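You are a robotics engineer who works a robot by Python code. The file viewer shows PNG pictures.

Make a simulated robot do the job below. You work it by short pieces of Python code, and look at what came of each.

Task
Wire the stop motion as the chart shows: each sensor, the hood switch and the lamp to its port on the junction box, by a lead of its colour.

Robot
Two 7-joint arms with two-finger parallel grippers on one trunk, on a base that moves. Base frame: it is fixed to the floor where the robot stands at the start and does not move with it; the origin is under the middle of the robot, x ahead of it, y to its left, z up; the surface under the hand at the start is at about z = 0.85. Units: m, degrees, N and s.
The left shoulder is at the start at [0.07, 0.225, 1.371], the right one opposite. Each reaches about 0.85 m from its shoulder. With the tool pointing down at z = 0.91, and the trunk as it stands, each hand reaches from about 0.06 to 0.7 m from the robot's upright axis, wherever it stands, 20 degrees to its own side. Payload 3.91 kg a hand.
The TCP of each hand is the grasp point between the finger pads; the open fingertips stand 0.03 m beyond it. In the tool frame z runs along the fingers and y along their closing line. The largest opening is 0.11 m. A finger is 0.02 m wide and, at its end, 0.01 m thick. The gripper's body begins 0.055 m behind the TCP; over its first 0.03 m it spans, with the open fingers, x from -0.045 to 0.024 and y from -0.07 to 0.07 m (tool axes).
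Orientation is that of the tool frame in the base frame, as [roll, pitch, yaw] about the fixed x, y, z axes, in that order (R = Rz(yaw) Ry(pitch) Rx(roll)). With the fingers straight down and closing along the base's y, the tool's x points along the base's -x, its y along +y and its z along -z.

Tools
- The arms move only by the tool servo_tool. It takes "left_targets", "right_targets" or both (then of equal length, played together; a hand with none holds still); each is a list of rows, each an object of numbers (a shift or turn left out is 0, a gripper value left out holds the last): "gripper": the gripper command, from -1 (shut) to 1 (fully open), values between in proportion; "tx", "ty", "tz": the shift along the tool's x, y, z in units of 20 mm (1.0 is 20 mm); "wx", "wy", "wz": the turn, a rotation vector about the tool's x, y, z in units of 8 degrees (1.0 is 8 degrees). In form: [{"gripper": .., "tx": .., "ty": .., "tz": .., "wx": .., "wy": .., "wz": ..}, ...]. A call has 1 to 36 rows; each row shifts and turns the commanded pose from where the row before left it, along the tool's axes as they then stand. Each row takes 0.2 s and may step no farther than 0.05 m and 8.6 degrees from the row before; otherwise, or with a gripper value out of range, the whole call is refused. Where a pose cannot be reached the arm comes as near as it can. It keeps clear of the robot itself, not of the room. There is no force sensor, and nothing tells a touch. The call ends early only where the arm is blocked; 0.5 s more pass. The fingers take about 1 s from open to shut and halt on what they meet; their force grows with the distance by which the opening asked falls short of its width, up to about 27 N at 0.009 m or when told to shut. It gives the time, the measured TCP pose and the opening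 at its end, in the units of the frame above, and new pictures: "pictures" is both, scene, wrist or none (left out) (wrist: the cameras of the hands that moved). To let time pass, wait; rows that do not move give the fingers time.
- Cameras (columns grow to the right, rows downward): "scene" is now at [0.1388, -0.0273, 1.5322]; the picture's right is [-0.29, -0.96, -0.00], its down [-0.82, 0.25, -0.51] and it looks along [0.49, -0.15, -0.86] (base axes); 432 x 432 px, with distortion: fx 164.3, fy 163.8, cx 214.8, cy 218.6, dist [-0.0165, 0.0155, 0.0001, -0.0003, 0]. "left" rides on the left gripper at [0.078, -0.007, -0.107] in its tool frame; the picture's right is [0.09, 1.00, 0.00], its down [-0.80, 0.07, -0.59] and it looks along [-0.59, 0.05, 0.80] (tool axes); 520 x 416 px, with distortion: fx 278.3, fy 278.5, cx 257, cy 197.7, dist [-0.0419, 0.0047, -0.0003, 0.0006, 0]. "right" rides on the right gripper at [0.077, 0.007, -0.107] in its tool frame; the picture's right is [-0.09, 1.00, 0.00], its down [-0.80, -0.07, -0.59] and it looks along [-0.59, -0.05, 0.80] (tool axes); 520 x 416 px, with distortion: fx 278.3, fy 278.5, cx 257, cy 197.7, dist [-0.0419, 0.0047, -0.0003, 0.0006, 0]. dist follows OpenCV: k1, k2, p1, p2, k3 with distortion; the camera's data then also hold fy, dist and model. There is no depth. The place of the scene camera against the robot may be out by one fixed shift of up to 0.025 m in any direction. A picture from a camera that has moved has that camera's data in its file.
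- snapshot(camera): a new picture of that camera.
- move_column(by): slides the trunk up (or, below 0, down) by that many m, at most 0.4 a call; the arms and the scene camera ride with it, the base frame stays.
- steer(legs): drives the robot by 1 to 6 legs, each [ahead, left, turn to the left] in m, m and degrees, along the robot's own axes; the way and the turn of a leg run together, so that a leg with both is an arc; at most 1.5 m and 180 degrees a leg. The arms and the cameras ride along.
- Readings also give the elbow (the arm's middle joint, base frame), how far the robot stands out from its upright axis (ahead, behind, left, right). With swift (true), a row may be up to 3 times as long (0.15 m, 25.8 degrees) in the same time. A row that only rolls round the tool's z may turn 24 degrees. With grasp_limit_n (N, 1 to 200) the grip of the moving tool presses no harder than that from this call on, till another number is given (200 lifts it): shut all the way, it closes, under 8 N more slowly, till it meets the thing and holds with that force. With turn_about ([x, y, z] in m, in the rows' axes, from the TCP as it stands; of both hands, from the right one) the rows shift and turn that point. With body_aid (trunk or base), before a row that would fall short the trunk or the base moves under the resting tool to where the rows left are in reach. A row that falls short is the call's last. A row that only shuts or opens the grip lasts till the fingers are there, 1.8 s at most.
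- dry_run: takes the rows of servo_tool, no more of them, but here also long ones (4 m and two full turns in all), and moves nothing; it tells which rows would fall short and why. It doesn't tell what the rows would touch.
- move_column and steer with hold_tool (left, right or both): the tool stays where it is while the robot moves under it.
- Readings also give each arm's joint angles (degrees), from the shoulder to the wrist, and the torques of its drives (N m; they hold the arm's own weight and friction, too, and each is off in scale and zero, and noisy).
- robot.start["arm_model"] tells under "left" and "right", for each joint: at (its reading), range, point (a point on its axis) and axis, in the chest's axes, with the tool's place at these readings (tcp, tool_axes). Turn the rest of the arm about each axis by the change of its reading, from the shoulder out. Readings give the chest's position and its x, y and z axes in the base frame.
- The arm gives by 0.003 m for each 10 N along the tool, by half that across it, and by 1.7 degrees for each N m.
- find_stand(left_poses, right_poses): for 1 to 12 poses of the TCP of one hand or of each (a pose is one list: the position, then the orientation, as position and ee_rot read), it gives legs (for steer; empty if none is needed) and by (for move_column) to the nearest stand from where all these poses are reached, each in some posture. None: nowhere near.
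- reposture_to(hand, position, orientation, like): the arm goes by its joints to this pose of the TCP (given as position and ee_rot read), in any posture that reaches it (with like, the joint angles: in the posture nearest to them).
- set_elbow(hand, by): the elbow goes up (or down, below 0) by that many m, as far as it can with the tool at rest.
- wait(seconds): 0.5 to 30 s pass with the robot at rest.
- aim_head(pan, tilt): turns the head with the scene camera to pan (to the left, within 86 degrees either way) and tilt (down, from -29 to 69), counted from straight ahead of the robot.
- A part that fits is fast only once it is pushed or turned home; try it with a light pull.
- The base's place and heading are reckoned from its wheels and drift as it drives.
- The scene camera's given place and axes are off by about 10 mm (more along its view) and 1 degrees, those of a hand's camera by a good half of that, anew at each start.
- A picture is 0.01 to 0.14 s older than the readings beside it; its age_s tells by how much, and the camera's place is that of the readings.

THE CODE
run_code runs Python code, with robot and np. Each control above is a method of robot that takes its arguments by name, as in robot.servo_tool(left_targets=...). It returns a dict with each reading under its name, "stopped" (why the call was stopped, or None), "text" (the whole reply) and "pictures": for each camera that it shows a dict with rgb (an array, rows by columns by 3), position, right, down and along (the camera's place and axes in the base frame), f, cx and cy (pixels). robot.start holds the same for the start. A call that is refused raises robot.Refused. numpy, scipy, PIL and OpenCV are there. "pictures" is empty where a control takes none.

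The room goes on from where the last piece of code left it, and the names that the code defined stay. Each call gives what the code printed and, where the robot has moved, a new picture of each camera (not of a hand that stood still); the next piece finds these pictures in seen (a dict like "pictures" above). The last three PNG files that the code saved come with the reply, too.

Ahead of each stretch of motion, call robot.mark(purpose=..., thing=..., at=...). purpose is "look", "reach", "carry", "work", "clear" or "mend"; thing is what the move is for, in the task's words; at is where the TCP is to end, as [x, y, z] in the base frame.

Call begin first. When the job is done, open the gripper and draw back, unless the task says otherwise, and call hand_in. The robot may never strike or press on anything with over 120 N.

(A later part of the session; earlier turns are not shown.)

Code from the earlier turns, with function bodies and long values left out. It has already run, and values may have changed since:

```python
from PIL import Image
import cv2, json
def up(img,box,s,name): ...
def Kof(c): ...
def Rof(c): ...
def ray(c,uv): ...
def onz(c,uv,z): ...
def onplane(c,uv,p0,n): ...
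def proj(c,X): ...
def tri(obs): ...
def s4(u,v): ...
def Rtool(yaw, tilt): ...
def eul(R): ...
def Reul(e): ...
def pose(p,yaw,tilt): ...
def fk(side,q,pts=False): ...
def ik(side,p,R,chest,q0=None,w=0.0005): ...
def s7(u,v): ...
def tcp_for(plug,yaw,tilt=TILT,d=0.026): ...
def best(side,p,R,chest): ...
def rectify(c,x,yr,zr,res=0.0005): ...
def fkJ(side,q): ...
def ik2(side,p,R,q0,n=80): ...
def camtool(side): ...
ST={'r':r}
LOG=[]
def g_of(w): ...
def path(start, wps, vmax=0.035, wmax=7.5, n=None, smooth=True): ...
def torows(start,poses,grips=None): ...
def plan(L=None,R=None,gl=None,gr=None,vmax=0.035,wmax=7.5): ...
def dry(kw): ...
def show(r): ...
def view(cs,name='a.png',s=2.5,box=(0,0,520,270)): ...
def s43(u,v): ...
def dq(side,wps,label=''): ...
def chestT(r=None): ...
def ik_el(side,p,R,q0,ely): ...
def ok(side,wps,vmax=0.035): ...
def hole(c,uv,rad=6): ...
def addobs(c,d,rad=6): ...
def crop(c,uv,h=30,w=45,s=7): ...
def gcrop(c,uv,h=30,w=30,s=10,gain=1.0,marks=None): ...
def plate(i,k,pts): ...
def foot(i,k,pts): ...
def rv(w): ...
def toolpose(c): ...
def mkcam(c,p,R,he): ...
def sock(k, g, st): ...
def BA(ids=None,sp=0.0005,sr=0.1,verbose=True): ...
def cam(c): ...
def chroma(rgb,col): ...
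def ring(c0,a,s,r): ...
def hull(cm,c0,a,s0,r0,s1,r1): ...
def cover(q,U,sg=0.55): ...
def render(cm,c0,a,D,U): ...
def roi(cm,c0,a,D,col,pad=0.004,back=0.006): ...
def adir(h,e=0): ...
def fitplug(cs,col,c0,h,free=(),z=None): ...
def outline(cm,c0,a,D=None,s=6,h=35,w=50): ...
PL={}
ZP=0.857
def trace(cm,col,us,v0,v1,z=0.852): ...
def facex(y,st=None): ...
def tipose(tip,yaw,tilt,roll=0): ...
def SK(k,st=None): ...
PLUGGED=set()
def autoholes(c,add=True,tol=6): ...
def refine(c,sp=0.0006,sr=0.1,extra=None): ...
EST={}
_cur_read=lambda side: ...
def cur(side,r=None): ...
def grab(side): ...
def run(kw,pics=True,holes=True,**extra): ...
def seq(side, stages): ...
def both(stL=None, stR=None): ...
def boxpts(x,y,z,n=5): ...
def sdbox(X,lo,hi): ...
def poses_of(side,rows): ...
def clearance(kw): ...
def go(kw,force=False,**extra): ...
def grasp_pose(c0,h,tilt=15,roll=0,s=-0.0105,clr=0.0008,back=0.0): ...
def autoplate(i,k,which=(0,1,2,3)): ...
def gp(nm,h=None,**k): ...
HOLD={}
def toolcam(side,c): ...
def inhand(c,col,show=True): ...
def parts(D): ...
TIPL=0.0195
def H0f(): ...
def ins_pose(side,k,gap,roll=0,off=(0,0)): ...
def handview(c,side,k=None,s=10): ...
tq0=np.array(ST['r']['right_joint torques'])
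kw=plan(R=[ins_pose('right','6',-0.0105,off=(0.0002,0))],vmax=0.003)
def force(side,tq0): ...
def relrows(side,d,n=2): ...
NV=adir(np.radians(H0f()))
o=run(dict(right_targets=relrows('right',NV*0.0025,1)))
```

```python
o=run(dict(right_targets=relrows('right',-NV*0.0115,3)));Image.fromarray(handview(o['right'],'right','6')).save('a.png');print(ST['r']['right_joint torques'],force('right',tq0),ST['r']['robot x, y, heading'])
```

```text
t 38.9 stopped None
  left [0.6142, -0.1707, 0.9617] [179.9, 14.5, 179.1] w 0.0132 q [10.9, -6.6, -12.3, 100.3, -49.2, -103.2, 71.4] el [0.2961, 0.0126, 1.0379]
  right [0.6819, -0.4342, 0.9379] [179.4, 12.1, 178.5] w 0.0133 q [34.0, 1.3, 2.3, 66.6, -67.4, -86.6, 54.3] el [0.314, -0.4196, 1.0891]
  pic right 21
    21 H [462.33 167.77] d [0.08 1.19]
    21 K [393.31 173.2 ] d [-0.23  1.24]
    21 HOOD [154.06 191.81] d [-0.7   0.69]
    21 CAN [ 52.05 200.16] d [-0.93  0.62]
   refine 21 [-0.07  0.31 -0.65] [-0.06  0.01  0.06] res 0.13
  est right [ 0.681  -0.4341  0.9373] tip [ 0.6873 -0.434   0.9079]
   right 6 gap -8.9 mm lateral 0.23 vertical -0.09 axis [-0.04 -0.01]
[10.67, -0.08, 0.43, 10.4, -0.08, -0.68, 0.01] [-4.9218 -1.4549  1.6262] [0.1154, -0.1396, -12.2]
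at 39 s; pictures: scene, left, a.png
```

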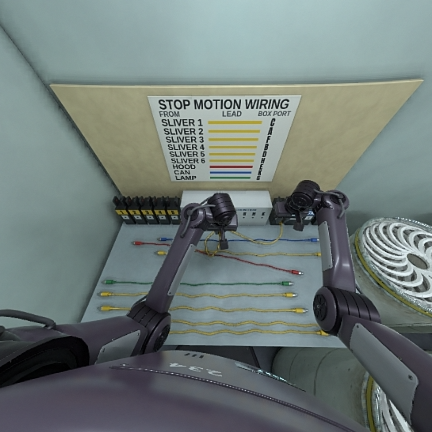

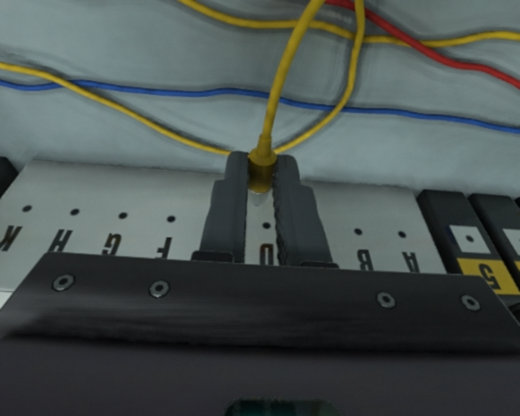

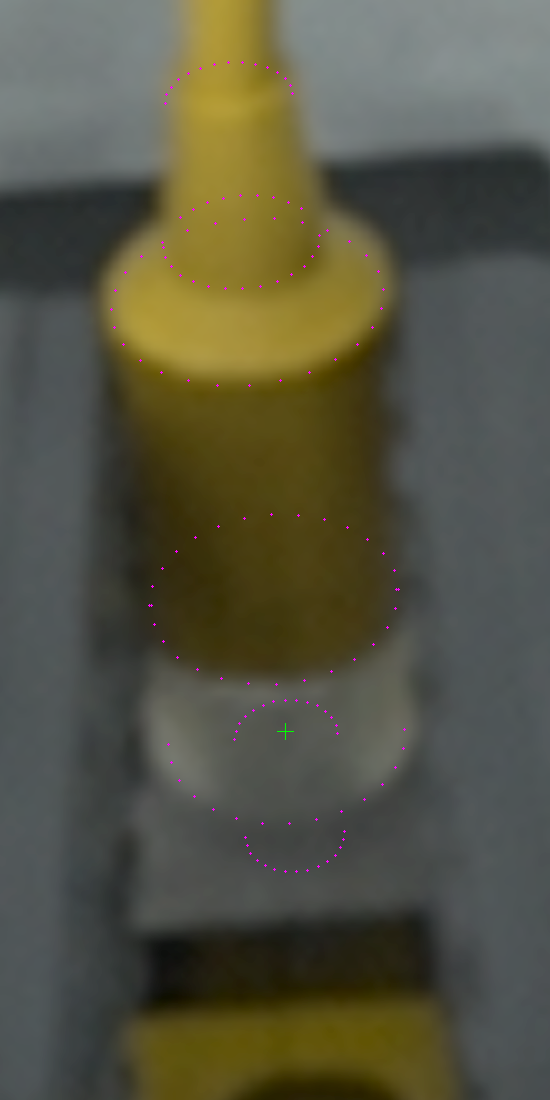

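```python
PLUGGED.add('6')
EST['right']=(EST['right'][0]-NV*0.0024,EST['right'][1])
c=grab('left');autoholes(c);cm=refine(c);EST['left']=(cm['p'],cm['R'])
pR,RR=cur('right')
outR=(pR-RR[:,2]*0.035,RR)
hb=gp('bR',tilt=15,back=0.024)
WR=[outR,tipose((0.635,-0.53,0.93),-50,14),hb]
WL=[tipose((0.625,-0.24,0.925),H0f(),15),ins_pose('left','H',0.028),ins_pose('left','H',0.010)]
kw=both([(None,0,None),(WL,0.03,None)],[(None,0,g_of(0.026)),(WR,0.03,None)])
robot.mark(purpose="carry",thing="yellow lead to port H",at=list(map(float,WL[-1][0])))
o=go(kw)
if o: Image.fromarray(handview(o['left'],'left','H')).save('b.png')
```

```text
22 A [401.56 234.07] d [ 1.14 -0.23]
    22 B [357.74 231.24] d [ 0.99 -0.31]
    22 D [266.09 225.22] d [ 0.75 -0.37]
    22 F [170.72 218.63] d [ 0.49 -0.48]
    22 G [122.45 215.22] d [ 0.34 -0.5 ]
    22 H [ 74.37 211.62] d [ 0.32 -0.64]
    22 K [ 26.61 208.19] d [ 0.25 -0.57]
    22 5 [469.34 238.31] d [ 1.32 -0.14]
   refine 22 [ 0.76 -0.46 -0.1 ] [-0.06 -0.01 -0.02] res 0.08
  clear left {}
  clear right {('body', 'fork'): (np.float64(0.0078), 0)}
  hands 0.047
DRY every row is in reach
t 43.6 stopped None
  left [0.6619, -0.3157, 0.9367] [-179.9, 15.4, 178.7] w 0.0132 q [35.5, -9.4, -33.8, 64.6, -35.4, -87.5, 80.6] el [0.3973, -0.0331, 1.0982]
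  right [0.6238, -0.5709, 0.9069] [-179.7, 15.2, 89.1] w 0.0265 q [27.0, 12.5, -4.3, 70.9, -24.2, -94.7, 101.7] el [0.2709, -0.4704, 1.075]
  pic left 23
    23 D [482.57 227.34] d [ 1.74 -0.45]
    23 E [428.46 224.06] d [ 1.35 -0.42]
    23 F [371.82 220.43] d [ 1.08 -0.52]
    23 K [190.17 208.55] d [ 0.48 -0.63]
   refine 23 [ 0.77 -0.34 -0.08] [-0.06 -0.01 -0.06] res 0.12
  est left [ 0.6622 -0.3168  0.9366] tip [ 0.6702 -0.317   0.9077]
  pic right 24
  est right [ 0.6239 -0.5711  0.9075] tip [ 0.6236 -0.5789  0.8786]
   left H gap 11.1 mm lateral 2.10 vertical 0.78 axis [-0.13  0.31]
at 44 s; pictures: scene, right, left, a.png, b.png
```

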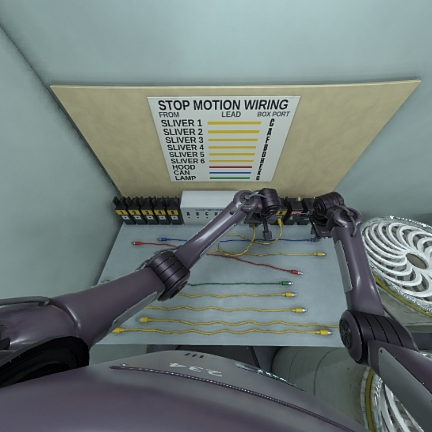

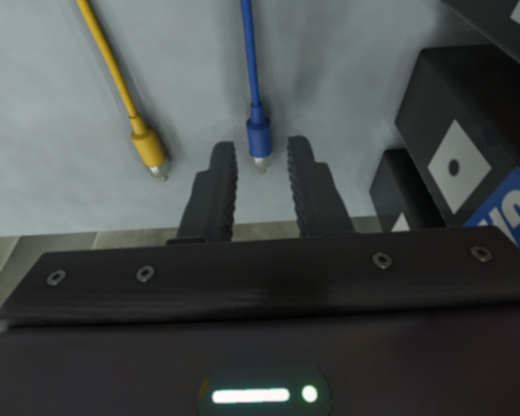

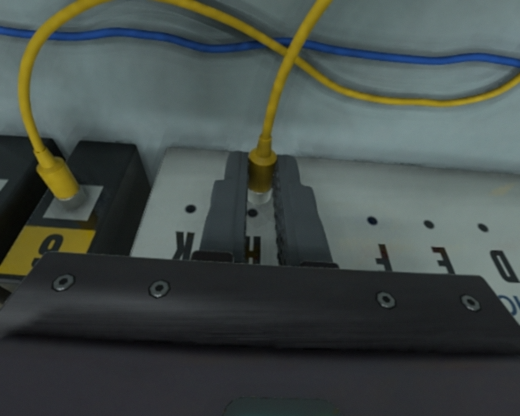

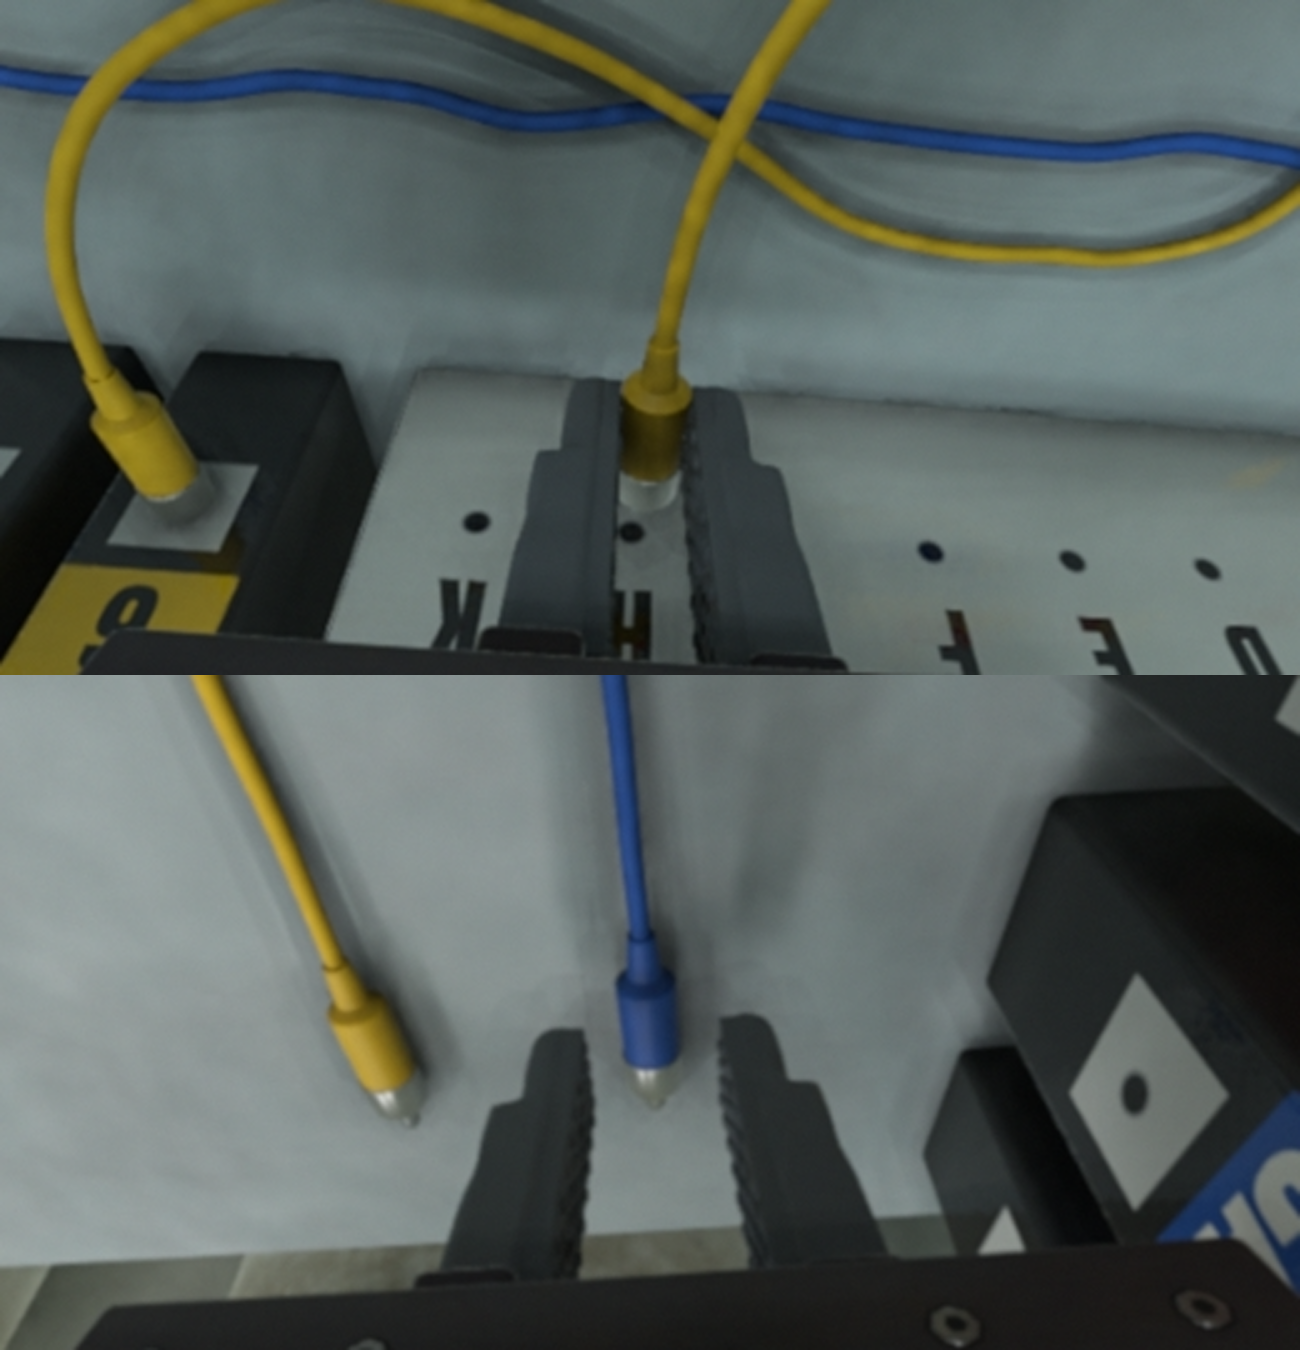

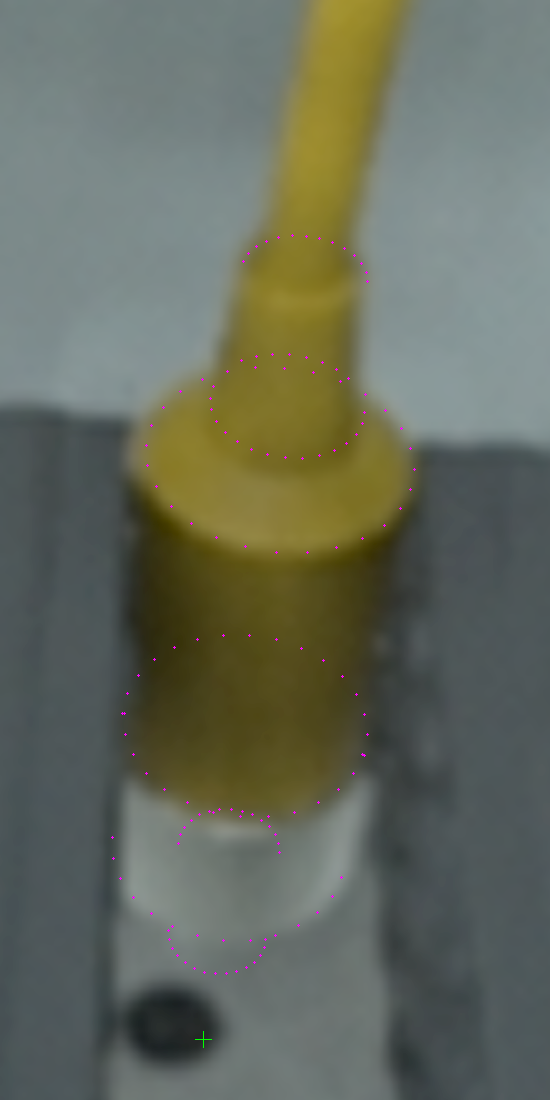

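```python
robot.mark(purpose="work",thing="yellow plug into port H",at=list(map(float,ins_pose('left','H',-0.0085)[0])))
kw=plan(L=[ins_pose('left','H',0.005,off=(-0.0003,0)),ins_pose('left','H',0.002,off=(-0.0003,0))],vmax=0.004)
o=run(kw);Image.fromarray(handview(o['left'],'left','H')).save('a.png');print(ST['r']['left_joint torques'])
```

```text
t 44.8 stopped None
  left [0.6703, -0.3186, 0.9355] [179.9, 14.9, 178.7] w 0.0132 q [38.7, -10.2, -33.3, 60.0, -39.9, -85.9, 84.5] el [0.4105, -0.0394, 1.1063]
  right [0.6238, -0.5707, 0.9071] [-179.7, 15.2, 89.1] w 0.0265 q [27.0, 12.4, -4.2, 71.1, -24.3, -94.9, 101.6] el [0.2718, -0.4673, 1.0697]
  pic left 25
    25 D [496.11 222.27] d [3.61 0.92]
    25 E [440.46 218.83] d [3.11 0.92]
    25 F [382.08 215.16] d [2.83 0.9 ]
    25 K [193.12 203.05] d [1.71 0.87]
   refine 25 [ 0.57 -1.19 -1.01] [-0.07  0.01 -0.09] res 0.11
  est left [ 0.6707 -0.32    0.9355] tip [ 0.6784 -0.3202  0.9065]
   left H gap 2.8 mm lateral -0.88 vertical -0.75 axis [-0.14 -0.17]
[15.51, -6.79, 2.8, 7.81, 0.4, 0.12, -0.03]
at 45 s; pictures: scene, left, a.png
```

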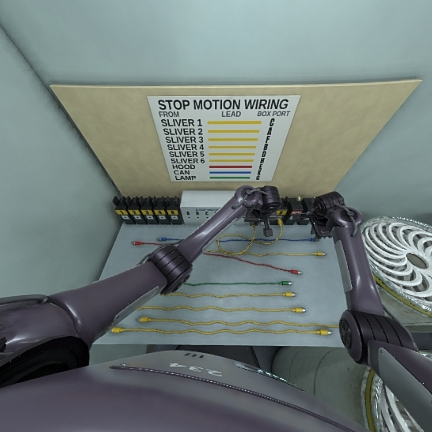

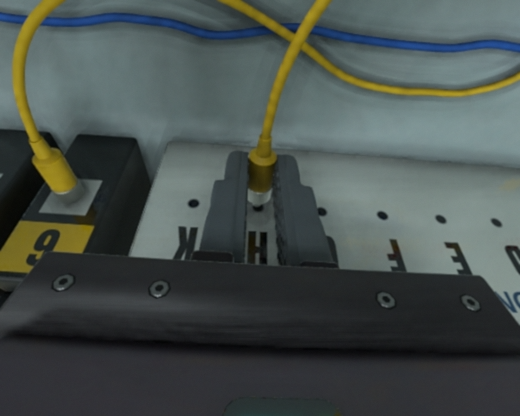

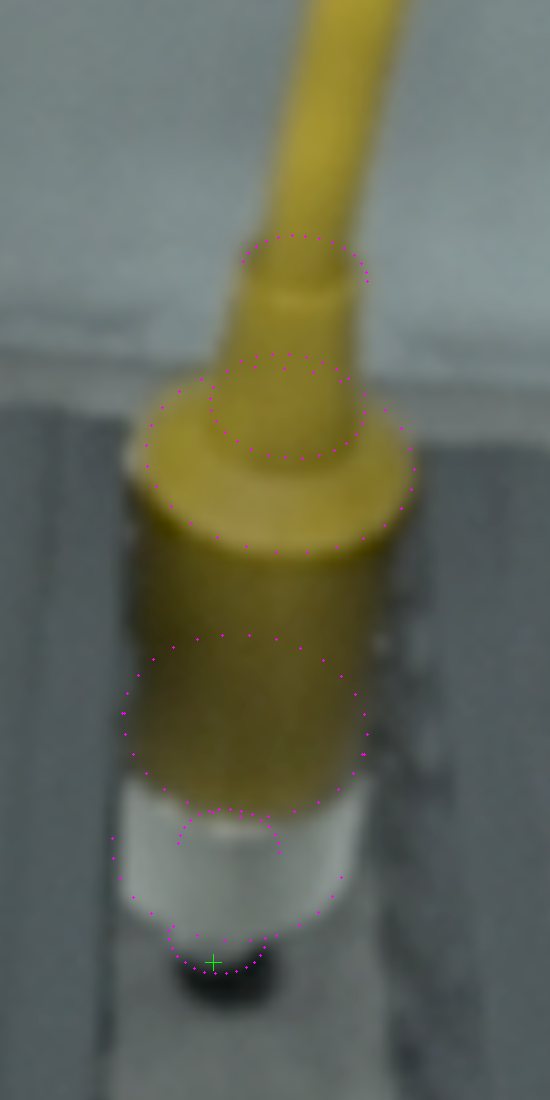

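```python
TQ={}
def press(side,k,off=(0,0),to=-0.0175):
    TQ[side]=np.array(ST['r'][side+'_joint torques'])
    R=cur(side)[1]; ct,at=HOLD[side]; n=adir(np.radians(H0f())); ey=np.array([-n[1],n[0],0]); tipt=ct+at*TIPL
    P_=lambda g:(SK(k)-n*g+ey*off[0]+[0,0,off[1]]-R@tipt,R)
    g0=(SK(k)-cur(side)[0]-R@tipt)@n
    gs=([0.0045,0.002] if g0>0.007 else [max(g0-0.001,0.001)])+list(np.linspace(-0.001,to,5))
    return torows(cur(side),[P_(g) for g in gs])
def report(o,side,k,name='a.png'):
    im=handview(o[side],side,k); F=force(side,TQ[side]); print('   force',np.round(F,1)); return im
o=run(dict(left_targets=press('left','H',off=(-0.0004,0))));Image.fromarray(report(o,'left','H')).save('a.png')
```

```text
t 46.4 stopped None
  left [0.6812, -0.3194, 0.9371] [179.4, 14.2, 178.5] w 0.0132 q [42.0, -11.1, -32.4, 54.3, -38.8, -84.3, 82.4] el [0.4156, -0.0489, 1.1203]
  right [0.6224, -0.5703, 0.9082] [-179.8, 15.2, 89.1] w 0.0265 q [27.5, 12.5, -4.5, 70.2, -24.2, -94.6, 101.6] el [0.2718, -0.4675, 1.0745]
  pic left 26
    26 D [505.35 209.2 ] d [ 1.53 -0.24]
    26 E [448.01 205.89] d [ 1.21 -0.19]
    26 F [387.47 202.26] d [ 1.11 -0.25]
    26 G [323.54 198.65] d [ 0.75 -0.11]
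    26 K [189.46 190.68] d [ 0.62 -0.17]
   refine 26 [ 0.38 -0.35 -0.17] [-0.03 -0.   -0.07] res 0.13
  est left [ 0.6823 -0.3194  0.9366] tip [ 0.6897 -0.3193  0.9075]
   left H gap -8.4 mm lateral 0.27 vertical 0.07 axis [-0.15 -0.88]
   force [21.1 -4.2 -2.1]
at 46 s; pictures: scene, left, a.png
```

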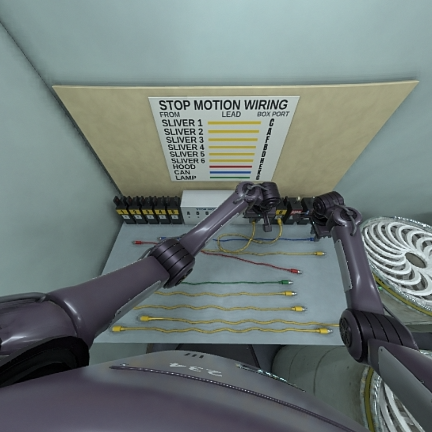

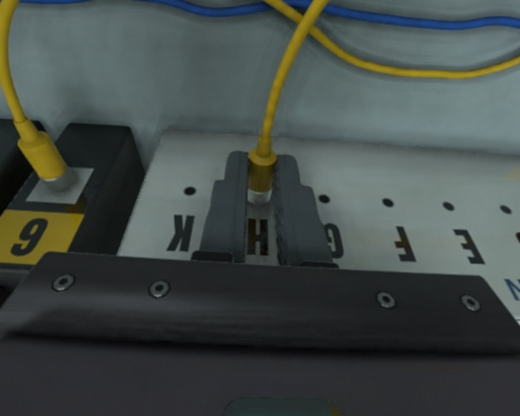

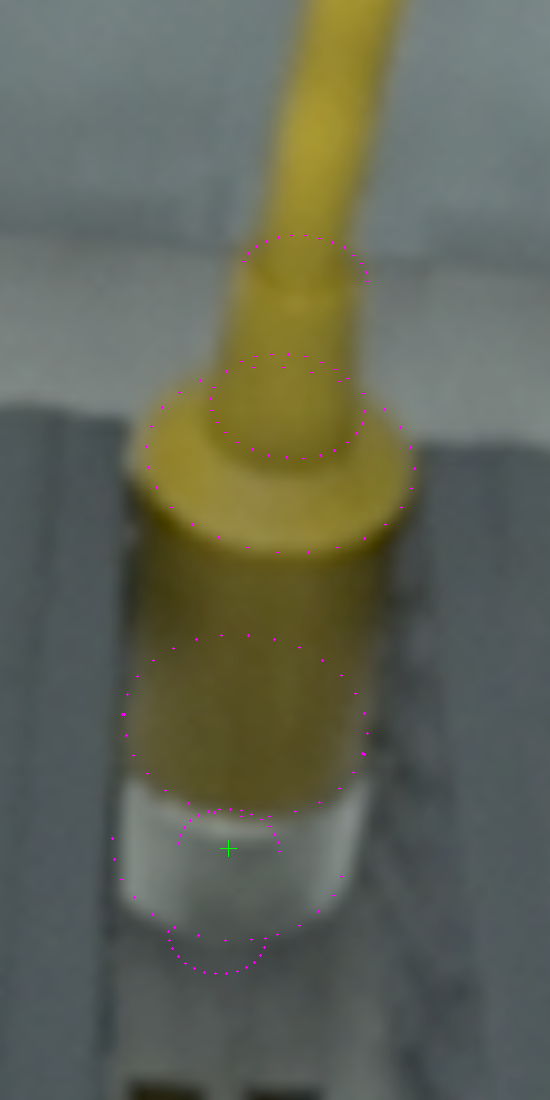

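```python
def pulltest(side,k,back=0.0115):
    o=run({side+'_targets':relrows(side,-adir(np.radians(H0f()))*back,3)}); im=report(o,side,k); return o,im
o,im=pulltest('left','H');Image.fromarray(im).save('a.png')
pL,RL=cur('left')
base=[(pL-RL[:,2]*0.035,RL),tipose((0.63,-0.05,0.94),45,15),gp('bL',tilt=15),tipose((0.62,0.0,0.95),40,15),tipose((0.62,-0.25,0.95),0,15)]
for roll in (0,-10,10):
    print(roll,ins_pose('left','K',0.03,roll)[1][:,2]);dq('left',base+[ins_pose('left','K',0.03,roll),ins_pose('left','K',-0.02,roll)],'K')
```

```text
t 47.1 stopped None
  left [0.6808, -0.3194, 0.9367] [179.6, 15.1, 178.8] w 0.0132 q [40.4, -10.4, -33.3, 57.6, -38.7, -85.0, 83.3] el [0.4158, -0.0411, 1.1123]
  right [0.6258, -0.5717, 0.9073] [-179.7, 15.2, 89.1] w 0.0265 q [27.1, 12.4, -4.3, 70.8, -24.3, -94.8, 101.6] el [0.2707, -0.4669, 1.0764]
  pic left 27
    27 D [505.4  210.89] d [1.54 0.41]
    27 E [448.03 207.23] d [0.98 0.5 ]
    27 F [387.47 203.19] d [0.65 0.44]
    27 G [323.53 199.17] d [0.09 0.59]
    27 K [189.51 190.34] d [-0.3   0.56]
   refine 27 [ 0.37  0.13 -0.71] [-0.05  0.01 -0.11] res 0.18
  est left [ 0.6819 -0.3194  0.9361] tip [ 0.6897 -0.3194  0.9072]
   left H gap -8.5 mm lateral 0.24 vertical -0.01 axis [ 0.09 -0.02]
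   force [-2.6 -0.5  0.5]
0 [ 0.2599 -0.0056 -0.9656]
K 29 left hand would fall short: row 27, 28 (row 27: the arm would meet the robot's body; short by 0.025 m and 0.0 degrees; the last pose is in reach with the trunk moved by -0.05 m; with body_aid the robot looks for a place from which the rows are in reach)
-10 [ 0.2563 -0.1732 -0.9509]
K 29 left hand would fall short: row 27, 28 (row 27: the arm would meet the robot's body; short by 0.042 m and 4.0 degrees; another posture of the arm reaches the last pose; with body_aid the robot looks for a place from which the rows are in reach)
10 [ 0.2635  0.162  -0.9509]
K 29 left hand would fall short: row 27 (row 27: the arm would meet the robot's body; short by 0.041 m and 3.0 degrees; no clear posture reaches the last pose from here; it does with the base 0.0 m ahead and -0.1 to the left; it does with the tool turned by [-14.0, 1.0, -4.0] degrees about the base axes; with body_aid the robot looks for a place from which the rows are in reach)
at 47 s; pictures: scene, right, a.png
```

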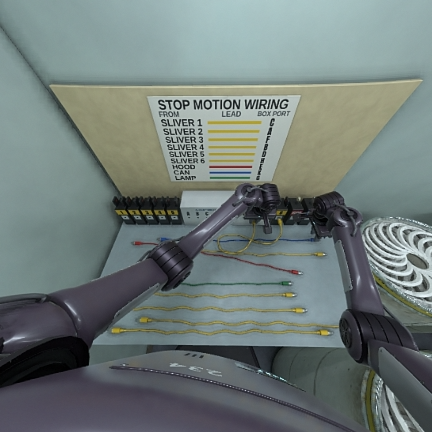

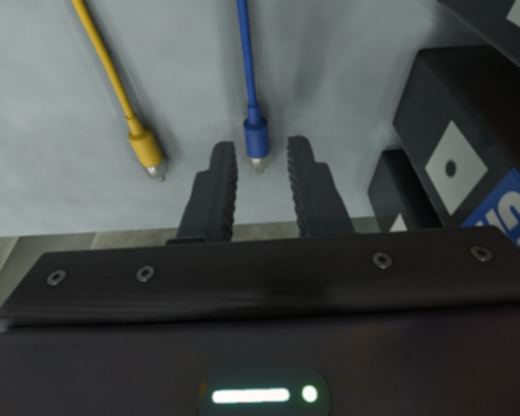

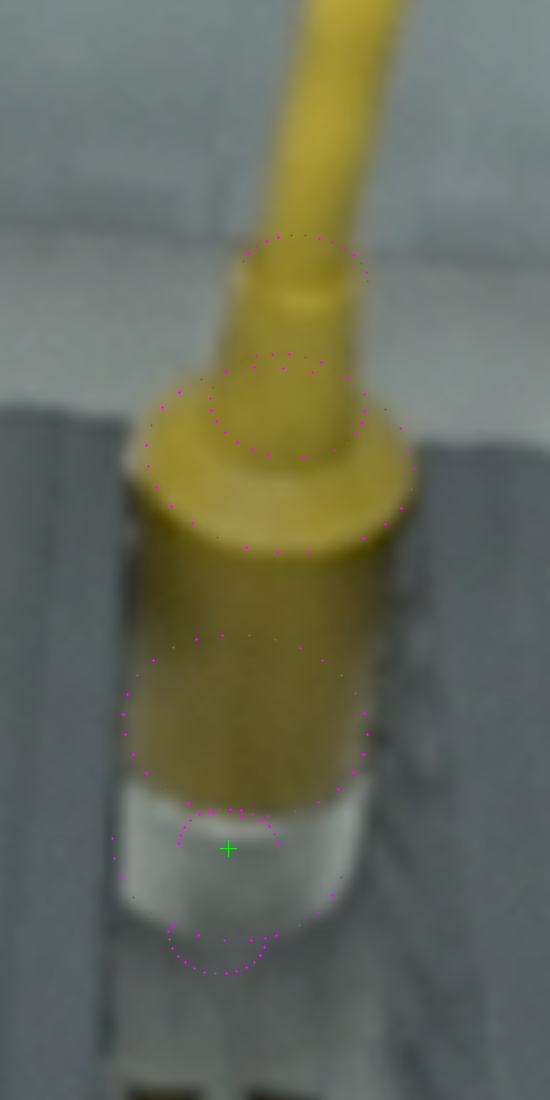

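```python
for roll in (0,-8,-15):
    dq('left',[ins_pose('left','H',0.02,roll),ins_pose('left','K',0.02,roll),ins_pose('left','K',-0.02,roll)],'K %d'%roll)
PLUGGED.add('H')
EST['left']=(EST['left'][0]-NV*0.002,EST['left'][1])
pL,RL=cur('left')
hb=gp('bL',tilt=15,back=0.024)
WL=[(pL-RL[:,2]*0.035,RL),tipose((0.635,-0.2,0.95),20,15),tipose((0.63,0.0,0.925),72,15),hb]
kw={'left_targets':seq('left',[(None,0,g_of(0.026)),(WL,0.035,None)])}
robot.mark(purpose="reach",thing="left plug of the blue lead",at=list(map(float,gp('bL')[0])))
o=go(kw)
```

```text
K 0 4 every row is in reach
K -8 4 every row is in reach
K -15 5 every row is in reach
  clear left {('body', 'fork'): (np.float64(0.0123), 0)}
  hands 0.057
DRY every row is in reach
t 51.8 stopped None
  left [0.6393, 0.0603, 0.9044] [-179.8, 14.6, -91.8] w 0.0263 q [6.1, 10.2, 0.9, 96.7, -17.2, -105.4, 114.9] el [0.2901, 0.1058, 1.0333]
  right [0.6242, -0.5685, 0.9078] [-179.7, 15.2, 88.9] w 0.0265 q [27.1, 12.4, -4.4, 70.7, -24.2, -94.7, 101.7] el [0.2716, -0.4694, 1.0763]
  pic left 28
  est left [0.6398 0.0598 0.9053] tip [0.6401 0.0674 0.8762]
at 52 s; pictures: scene, left, a.png
```

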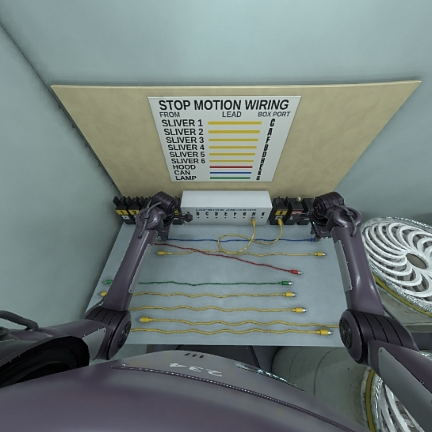

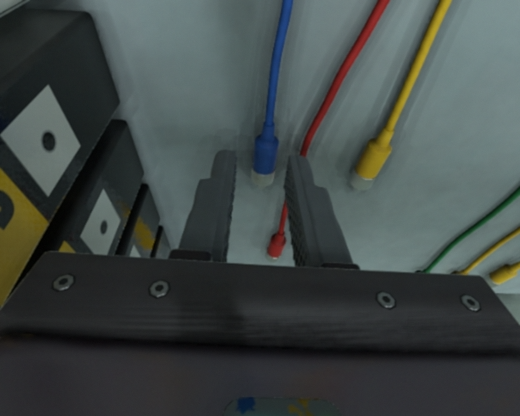

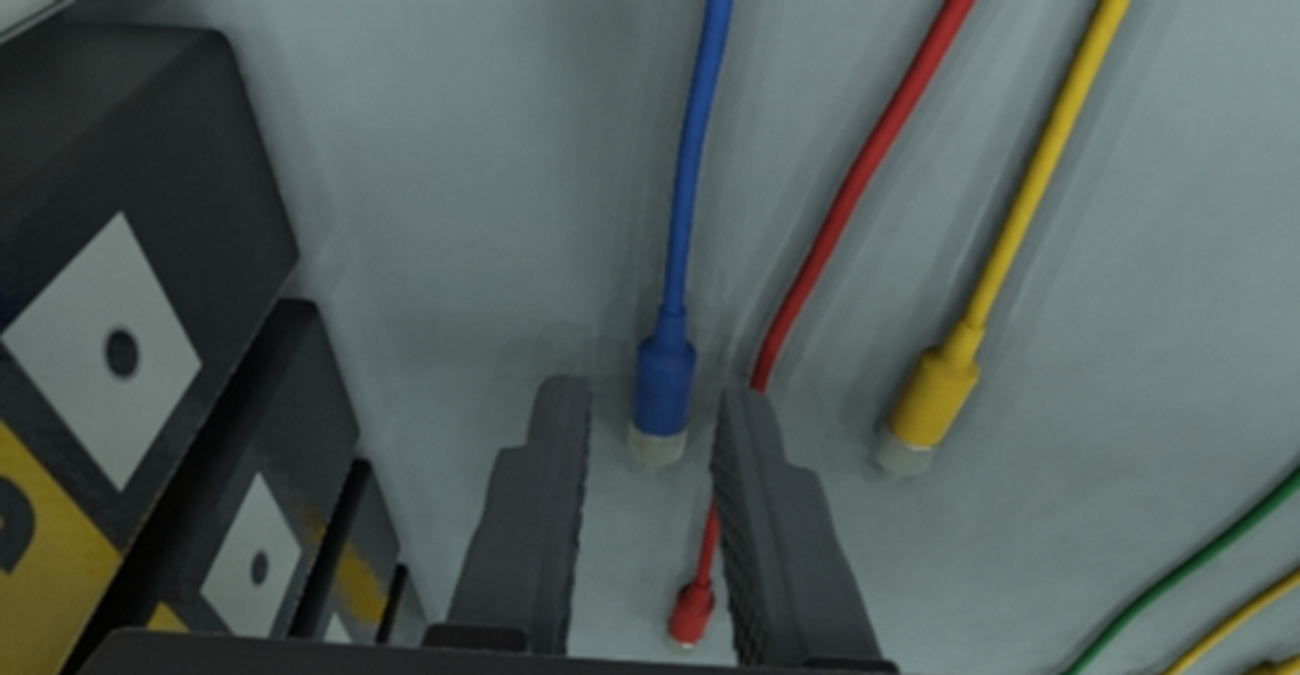

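```python
def measure(side,nm,c=None):
    c=c or grab(side); cm=cam(c); EST[side]=(cm['p'],cm['R'])
    c0,hh,dd,e=fitplug([cm],nm[0],PL[nm][0],PL[nm][1],z=ZP); print(nm,c0,round(hh,1),'rms',round(e,3),'moved',np.round((c0-PL[nm][0])*1000,1),round(hh-PL[nm][1],1)); PL[nm]=(c0,hh); return c
def topview(c,cen,poses=(),z=0.853,half=0.06,res=0.0002):
    cm=cam(c) if 'side' in c else c; n=int(2*half/res); t=(np.arange(n)-n/2)*res
    Y,X=np.meshgrid(cen[1]-t,cen[0]-t); uv=proj(cm,np.c_[X.ravel(),Y.ravel(),np.full(X.size,z)]).astype(np.float32).reshape(n,n,2)
    im=cv2.remap(cm['rgb'],uv[...,0],uv[...,1],cv2.INTER_CUBIC); im=np.clip(255*(im/255.)**(1/1.3),0,255).astype(np.uint8).copy()
    for (p,R),w in poses:
        for sg in(-1,1):
            Q=np.array([p+R@np.array([x,sg*y,0.03]) for x,y in((0.01,w/2),(-0.01,w/2),(-0.01,w/2+0.01),(0.01,w/2+0.01))])
            q=np.c_[n/2+(cen[1]-Q[:,1])/res,n/2+(cen[0]-Q[:,0])/res]; cv2.polylines(im,[np.round(q).astype(np.int32)],True,(255,0,255),1)
    return im
a=measure('left','bL',LOG[28]);b=measure('right','bR')
gl_=gp('bL',clr=-0.0003);gr_=gp('bR',clr=-0.0003)
Image.fromarray(np.hstack([topview(a,PL['bL'][0],[(gl_,0.021)]),topview(b,PL['bR'][0],[(gr_,0.026)])])).save('a.png')
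```

```text
bL [0.6375 0.0842 0.857 ] 88.7 rms 0.064 moved [-1.3  0.2  0.5] 0.5
bR [ 0.6226 -0.5942  0.857 ] -91.5 rms 0.072 moved [-2.6 -0.4  0.4] -0.4
at 52 s; pictures: a.png
```

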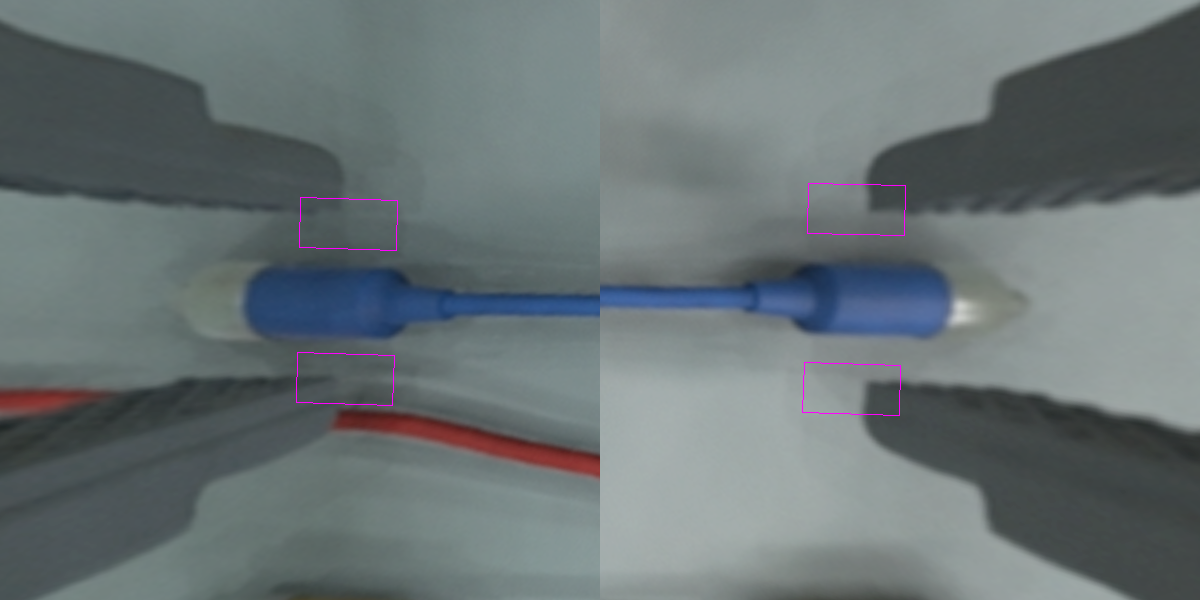

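```python
def pick(nmL,nmR,wl,wr,shl=(0,0,0),shr=(0,0,0),kl={},kr={},clr=-0.0004):
    gl_=gp(nmL,clr=clr,**kl);gr_=gp(nmR,clr=clr,**kr)
    gl_=(gl_[0]+shl,gl_[1]);gr_=(gr_[0]+shr,gr_[1])
    ml=(gl_[0]-gl_[1][:,2]*0.013,gl_[1]);mr=(gr_[0]-gr_[1][:,2]*0.013,gr_[1])
    gL=None if wl is None else g_of(wl); gR=None if wr is None else g_of(wr)
    kw=both([([ml,gl_],0.008,gL),(None,0,None),(None,0,-1)],[([mr,gr_],0.008,gR),(None,0,None),(None,0,-1)])
    o=go(kw);print('aim',gl_[0],gr_[0])
    if not o: return
    ims=[]
    for s,nm in(('left',nmL),('right',nmR)):
        ct,at,im=inhand(o[s],nm[0]);HOLD[s]=(ct,at);ims.append(handview(o[s],s))
    Image.fromarray(np.hstack(ims)).save('b.png'); return o
robot.mark(purpose="reach",thing="plugs of the blue lead",at=list(map(float,gl_[0])))
o=pick('bL','bR',0.021,None,shl=(0.0008,0,0))
```

```text
clear left {}
  clear right {}
  hands 0.356
DRY every row is in reach
t 53.9 stopped None
  left [0.6341, 0.0666, 0.8829] [-179.9, 15.2, -91.4] w 0.0134 q [5.0, 11.6, 0.1, 94.3, -16.5, -102.3, 115.8] el [0.2881, 0.116, 1.0354]
  right [0.6219, -0.5782, 0.8816] [179.9, 15.3, 88.3] w 0.0128 q [26.9, 13.7, -6.0, 67.0, -22.8, -90.0, 102.0] el [0.2658, -0.4725, 1.076]
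  pic left 30
  est left [0.6346 0.0662 0.8831] tip [0.6348 0.0741 0.8541]
  pic right 31
  est right [ 0.6221 -0.5776  0.882 ] tip [ 0.6219 -0.5855  0.8531]
aim [0.638  0.0672 0.8814] [ 0.6231 -0.5772  0.8814]
left boundary in tool [-0.0092 -0.      0.0296] axis [-0.9649  0.001   0.2626] dh 0.05 rms 0.112 free z 0.8564848794666398
right boundary in tool [-0.0091  0.0002  0.0284] axis [-0.9646  0.0107  0.2635] dh 0.63 rms 0.138 free z 0.8578721057603402
at 54 s; pictures: scene, right, left, a.png, b.png
```

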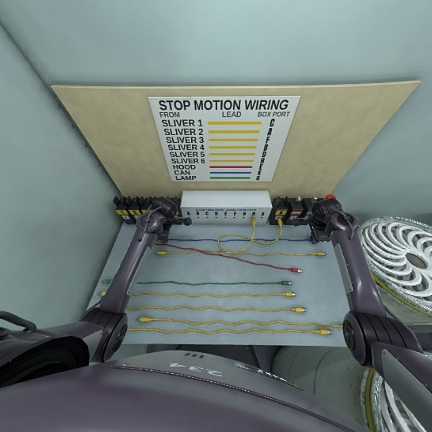

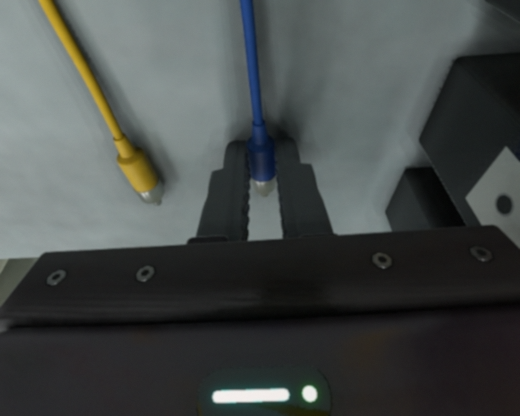

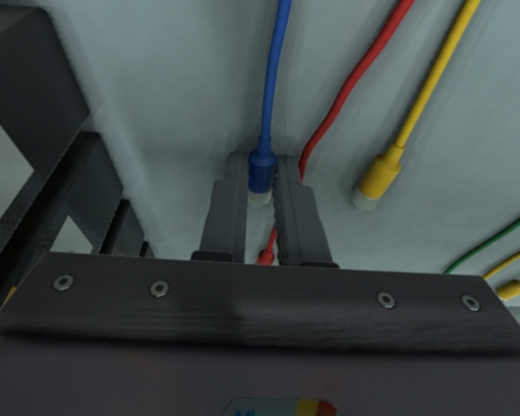

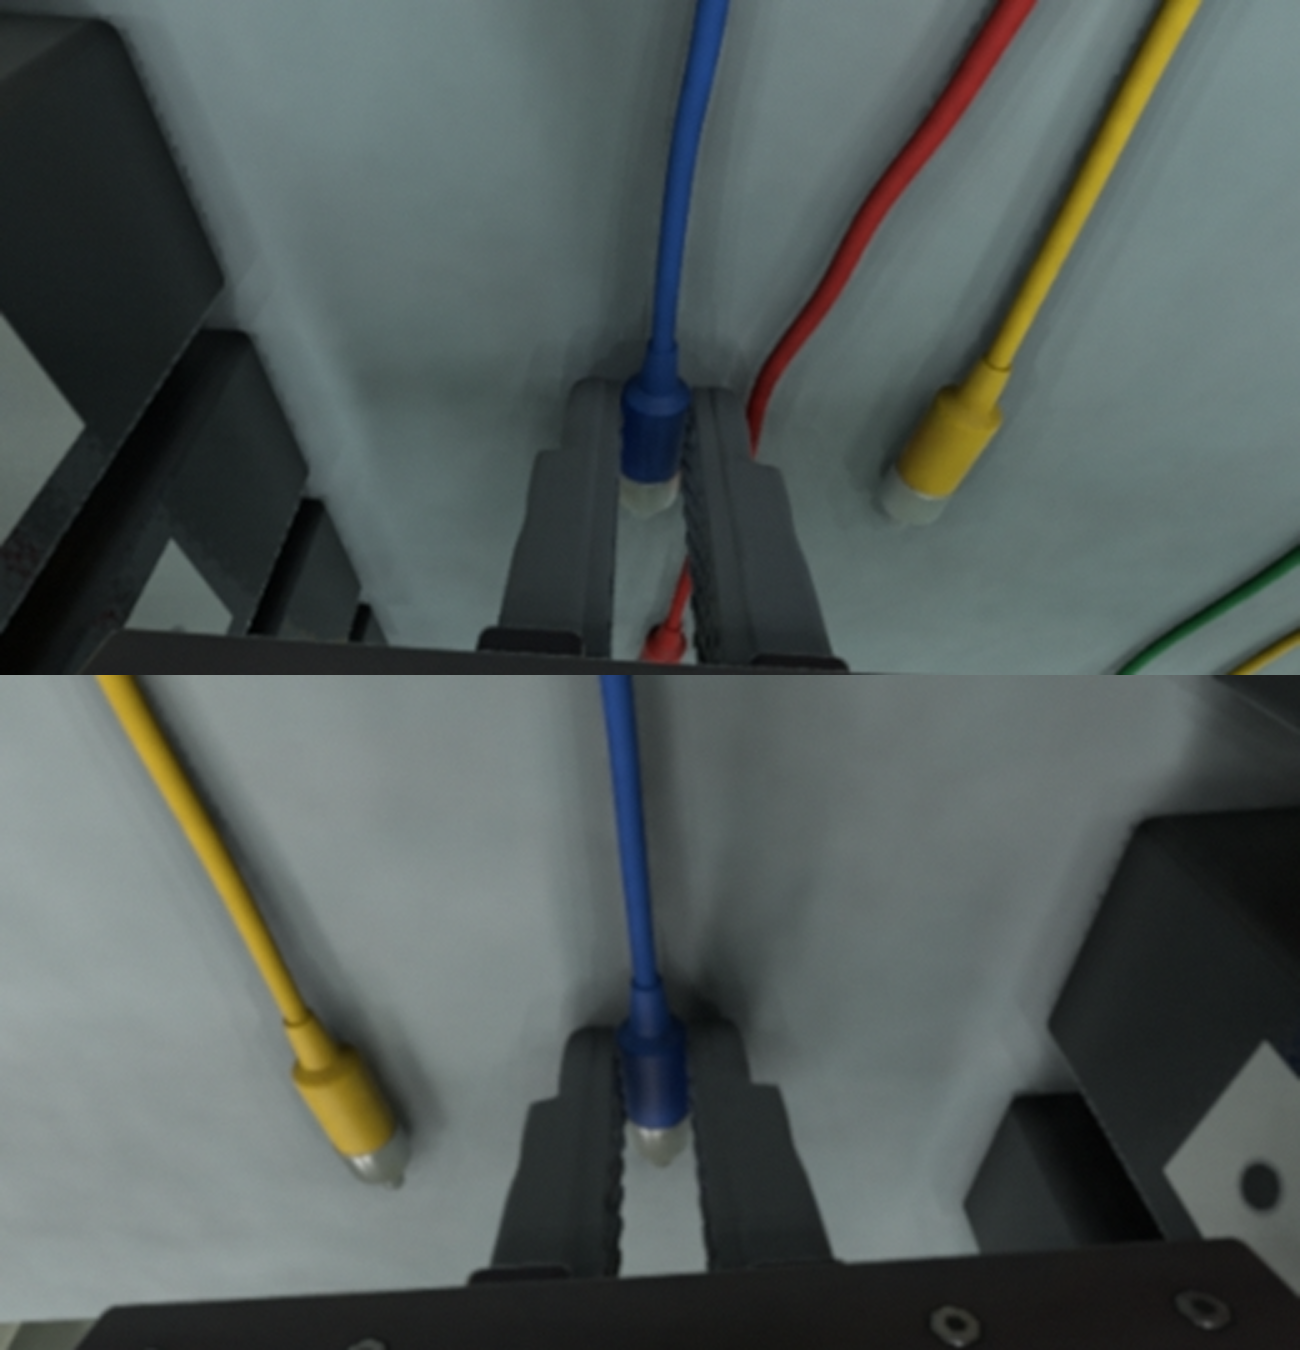

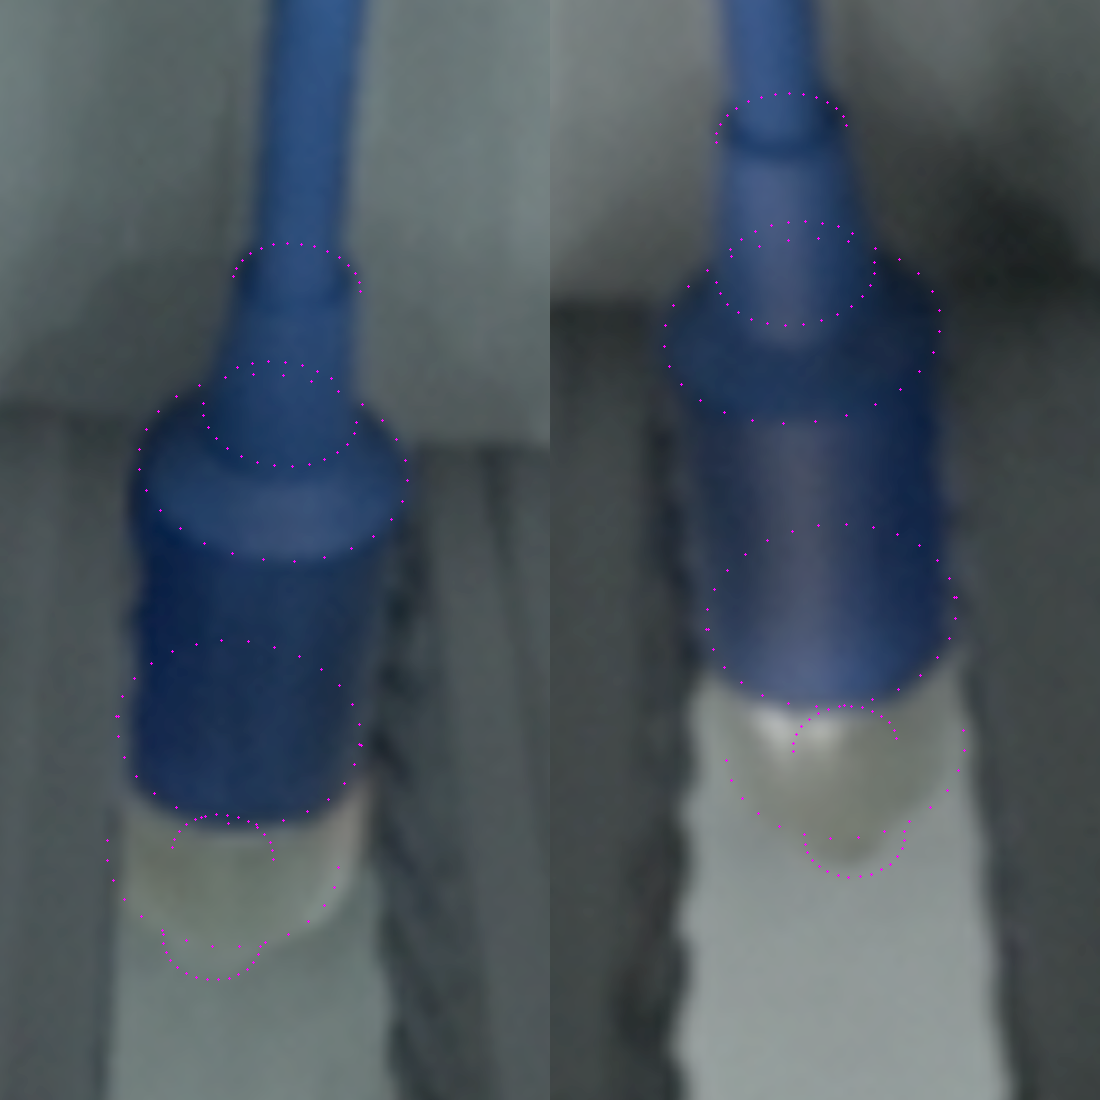

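```python
def fixhold():
    for s,y in(('left',0.0002),('right',-0.0003)):
        ct,at=HOLD[s]; ct=ct.copy();at=at.copy();ct[1]=y;at[1]=0;HOLD[s]=(ct,at/np.linalg.norm(at))
fixhold()
WR=[tipose((0.62,-0.582,0.885),-85,15),tipose((0.63,-0.568,0.909),-22,15),ins_pose('right','CAN',0.028),ins_pose('right','CAN',0.010)]
WL=[tipose((0.63,0.06,0.9),82,15),tipose((0.61,-0.1,0.965),30,15),tipose((0.625,-0.3,0.95),H0f(),15,-5),ins_pose('left','K',0.035,-6),ins_pose('left','K',0.010,-6)]
WL[3]=(WL[3][0]+[0,0,0.006],WL[3][1])
kw=plan(L=WL,R=WR,vmax=0.03)
robot.mark(purpose="carry",thing="blue lead to the can sensor and port K",at=list(map(float,WL[-1][0])))
o=go(kw)
if o: Image.fromarray(np.hstack([handview(o['left'],'left','K'),handview(o['right'],'right','CAN')])).save('b.png')
```

```text
clear left {}
  clear right {}
  hands 0.097
DRY left hand would fall short: row 17, 18, 19, 20 (row 17: the arm would meet the robot's body; short by 0.02 m and 0.0 degrees; another posture of the arm reaches the last pose; with body_aid the robot looks for a place from which the rows are in reach)
at 54 s; pictures: scene
```

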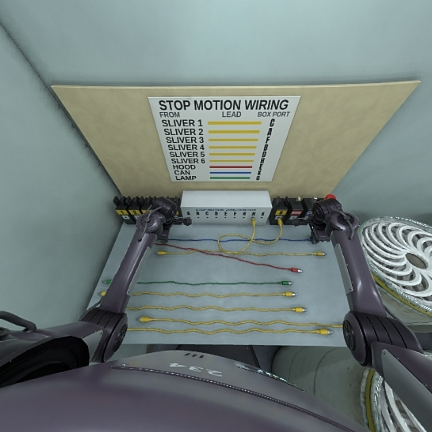

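```python
res=[]
for roll in (0,-6,-12,5):
  for xm,zm in((0.61,0.965),(0.635,0.95)):
    for h in (H0f(),15):
      for vm in (0.03,):
        W=[tipose((0.63,0.06,0.9),82,15),tipose((xm,-0.1,zm),30,15),tipose((xm+0.012,-0.28,0.94),h,15,roll),ins_pose('left','K',0.03,roll),ins_pose('left','K',0.010,roll),ins_pose('left','K',-0.018,roll)]
        W[3]=(W[3][0]+[0,0,0.006],W[3][1])
        t_=ok('left',W,vm);print(roll,xm,round(h),t_[:130])
```

```text
0 0.61 -1 left hand would fall short: row 18, 19 (row 18: the arm would meet the robot's body; short by 0.025 m and 0.0 degrees; another pos
0 0.61 15 left hand would fall short: row 17, 18, 19 (row 17: the arm would meet the robot's body; short by 0.01 m and 2.0 degrees; another 
0 0.635 -1 left hand would fall short: row 18 (row 18: the arm would meet the robot's body; short by 0.015 m and 0.0 degrees; another posture
0 0.635 15 every row is in reach
-6 0.61 -1 left hand would fall short: row 16, 17, 18 (row 16: the arm would meet the robot's body; short by 0.01 m and 0.0 degrees; another 
-6 0.61 15 every row is in reach
-6 0.635 -1 every row is in reach
-6 0.635 15 every row is in reach
-12 0.61 -1 left hand would fall short: row 16, 17, 18, 19, 20 (row 16: the arm would meet the robot's body; short by 0.028 m and 0.0 degrees;
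-12 0.61 15 every row is in reach
-12 0.635 -1 left hand would fall short: row 15, 16, 17, 18, 19, 20 (row 15: the arm would meet the robot's body; short by 0.015 m and 3.0 degr
-12 0.635 15 every row is in reach
5 0.61 -1 left hand would fall short: row 18, 19, 20, 21 (row 18: the arm would meet the robot's body; short by 0.018 m and 0.0 degrees; no 
5 0.61 15 left hand would fall short: row 18, 19 (row 18: the arm would meet the robot's body; short by 0.028 m and 5.0 degrees; no clear po
5 0.635 -1 left hand would fall short: row 17, 18 (row 17: the arm would meet the robot's body; short by 0.023 m and 0.0 degrees; no clear po
5 0.635 15 left hand would fall short: row 17, 18 (row 17: the arm would meet the robot's body; short by 0.021 m and 4.0 degrees; no clear po
at 54 s; pictures: scene
```

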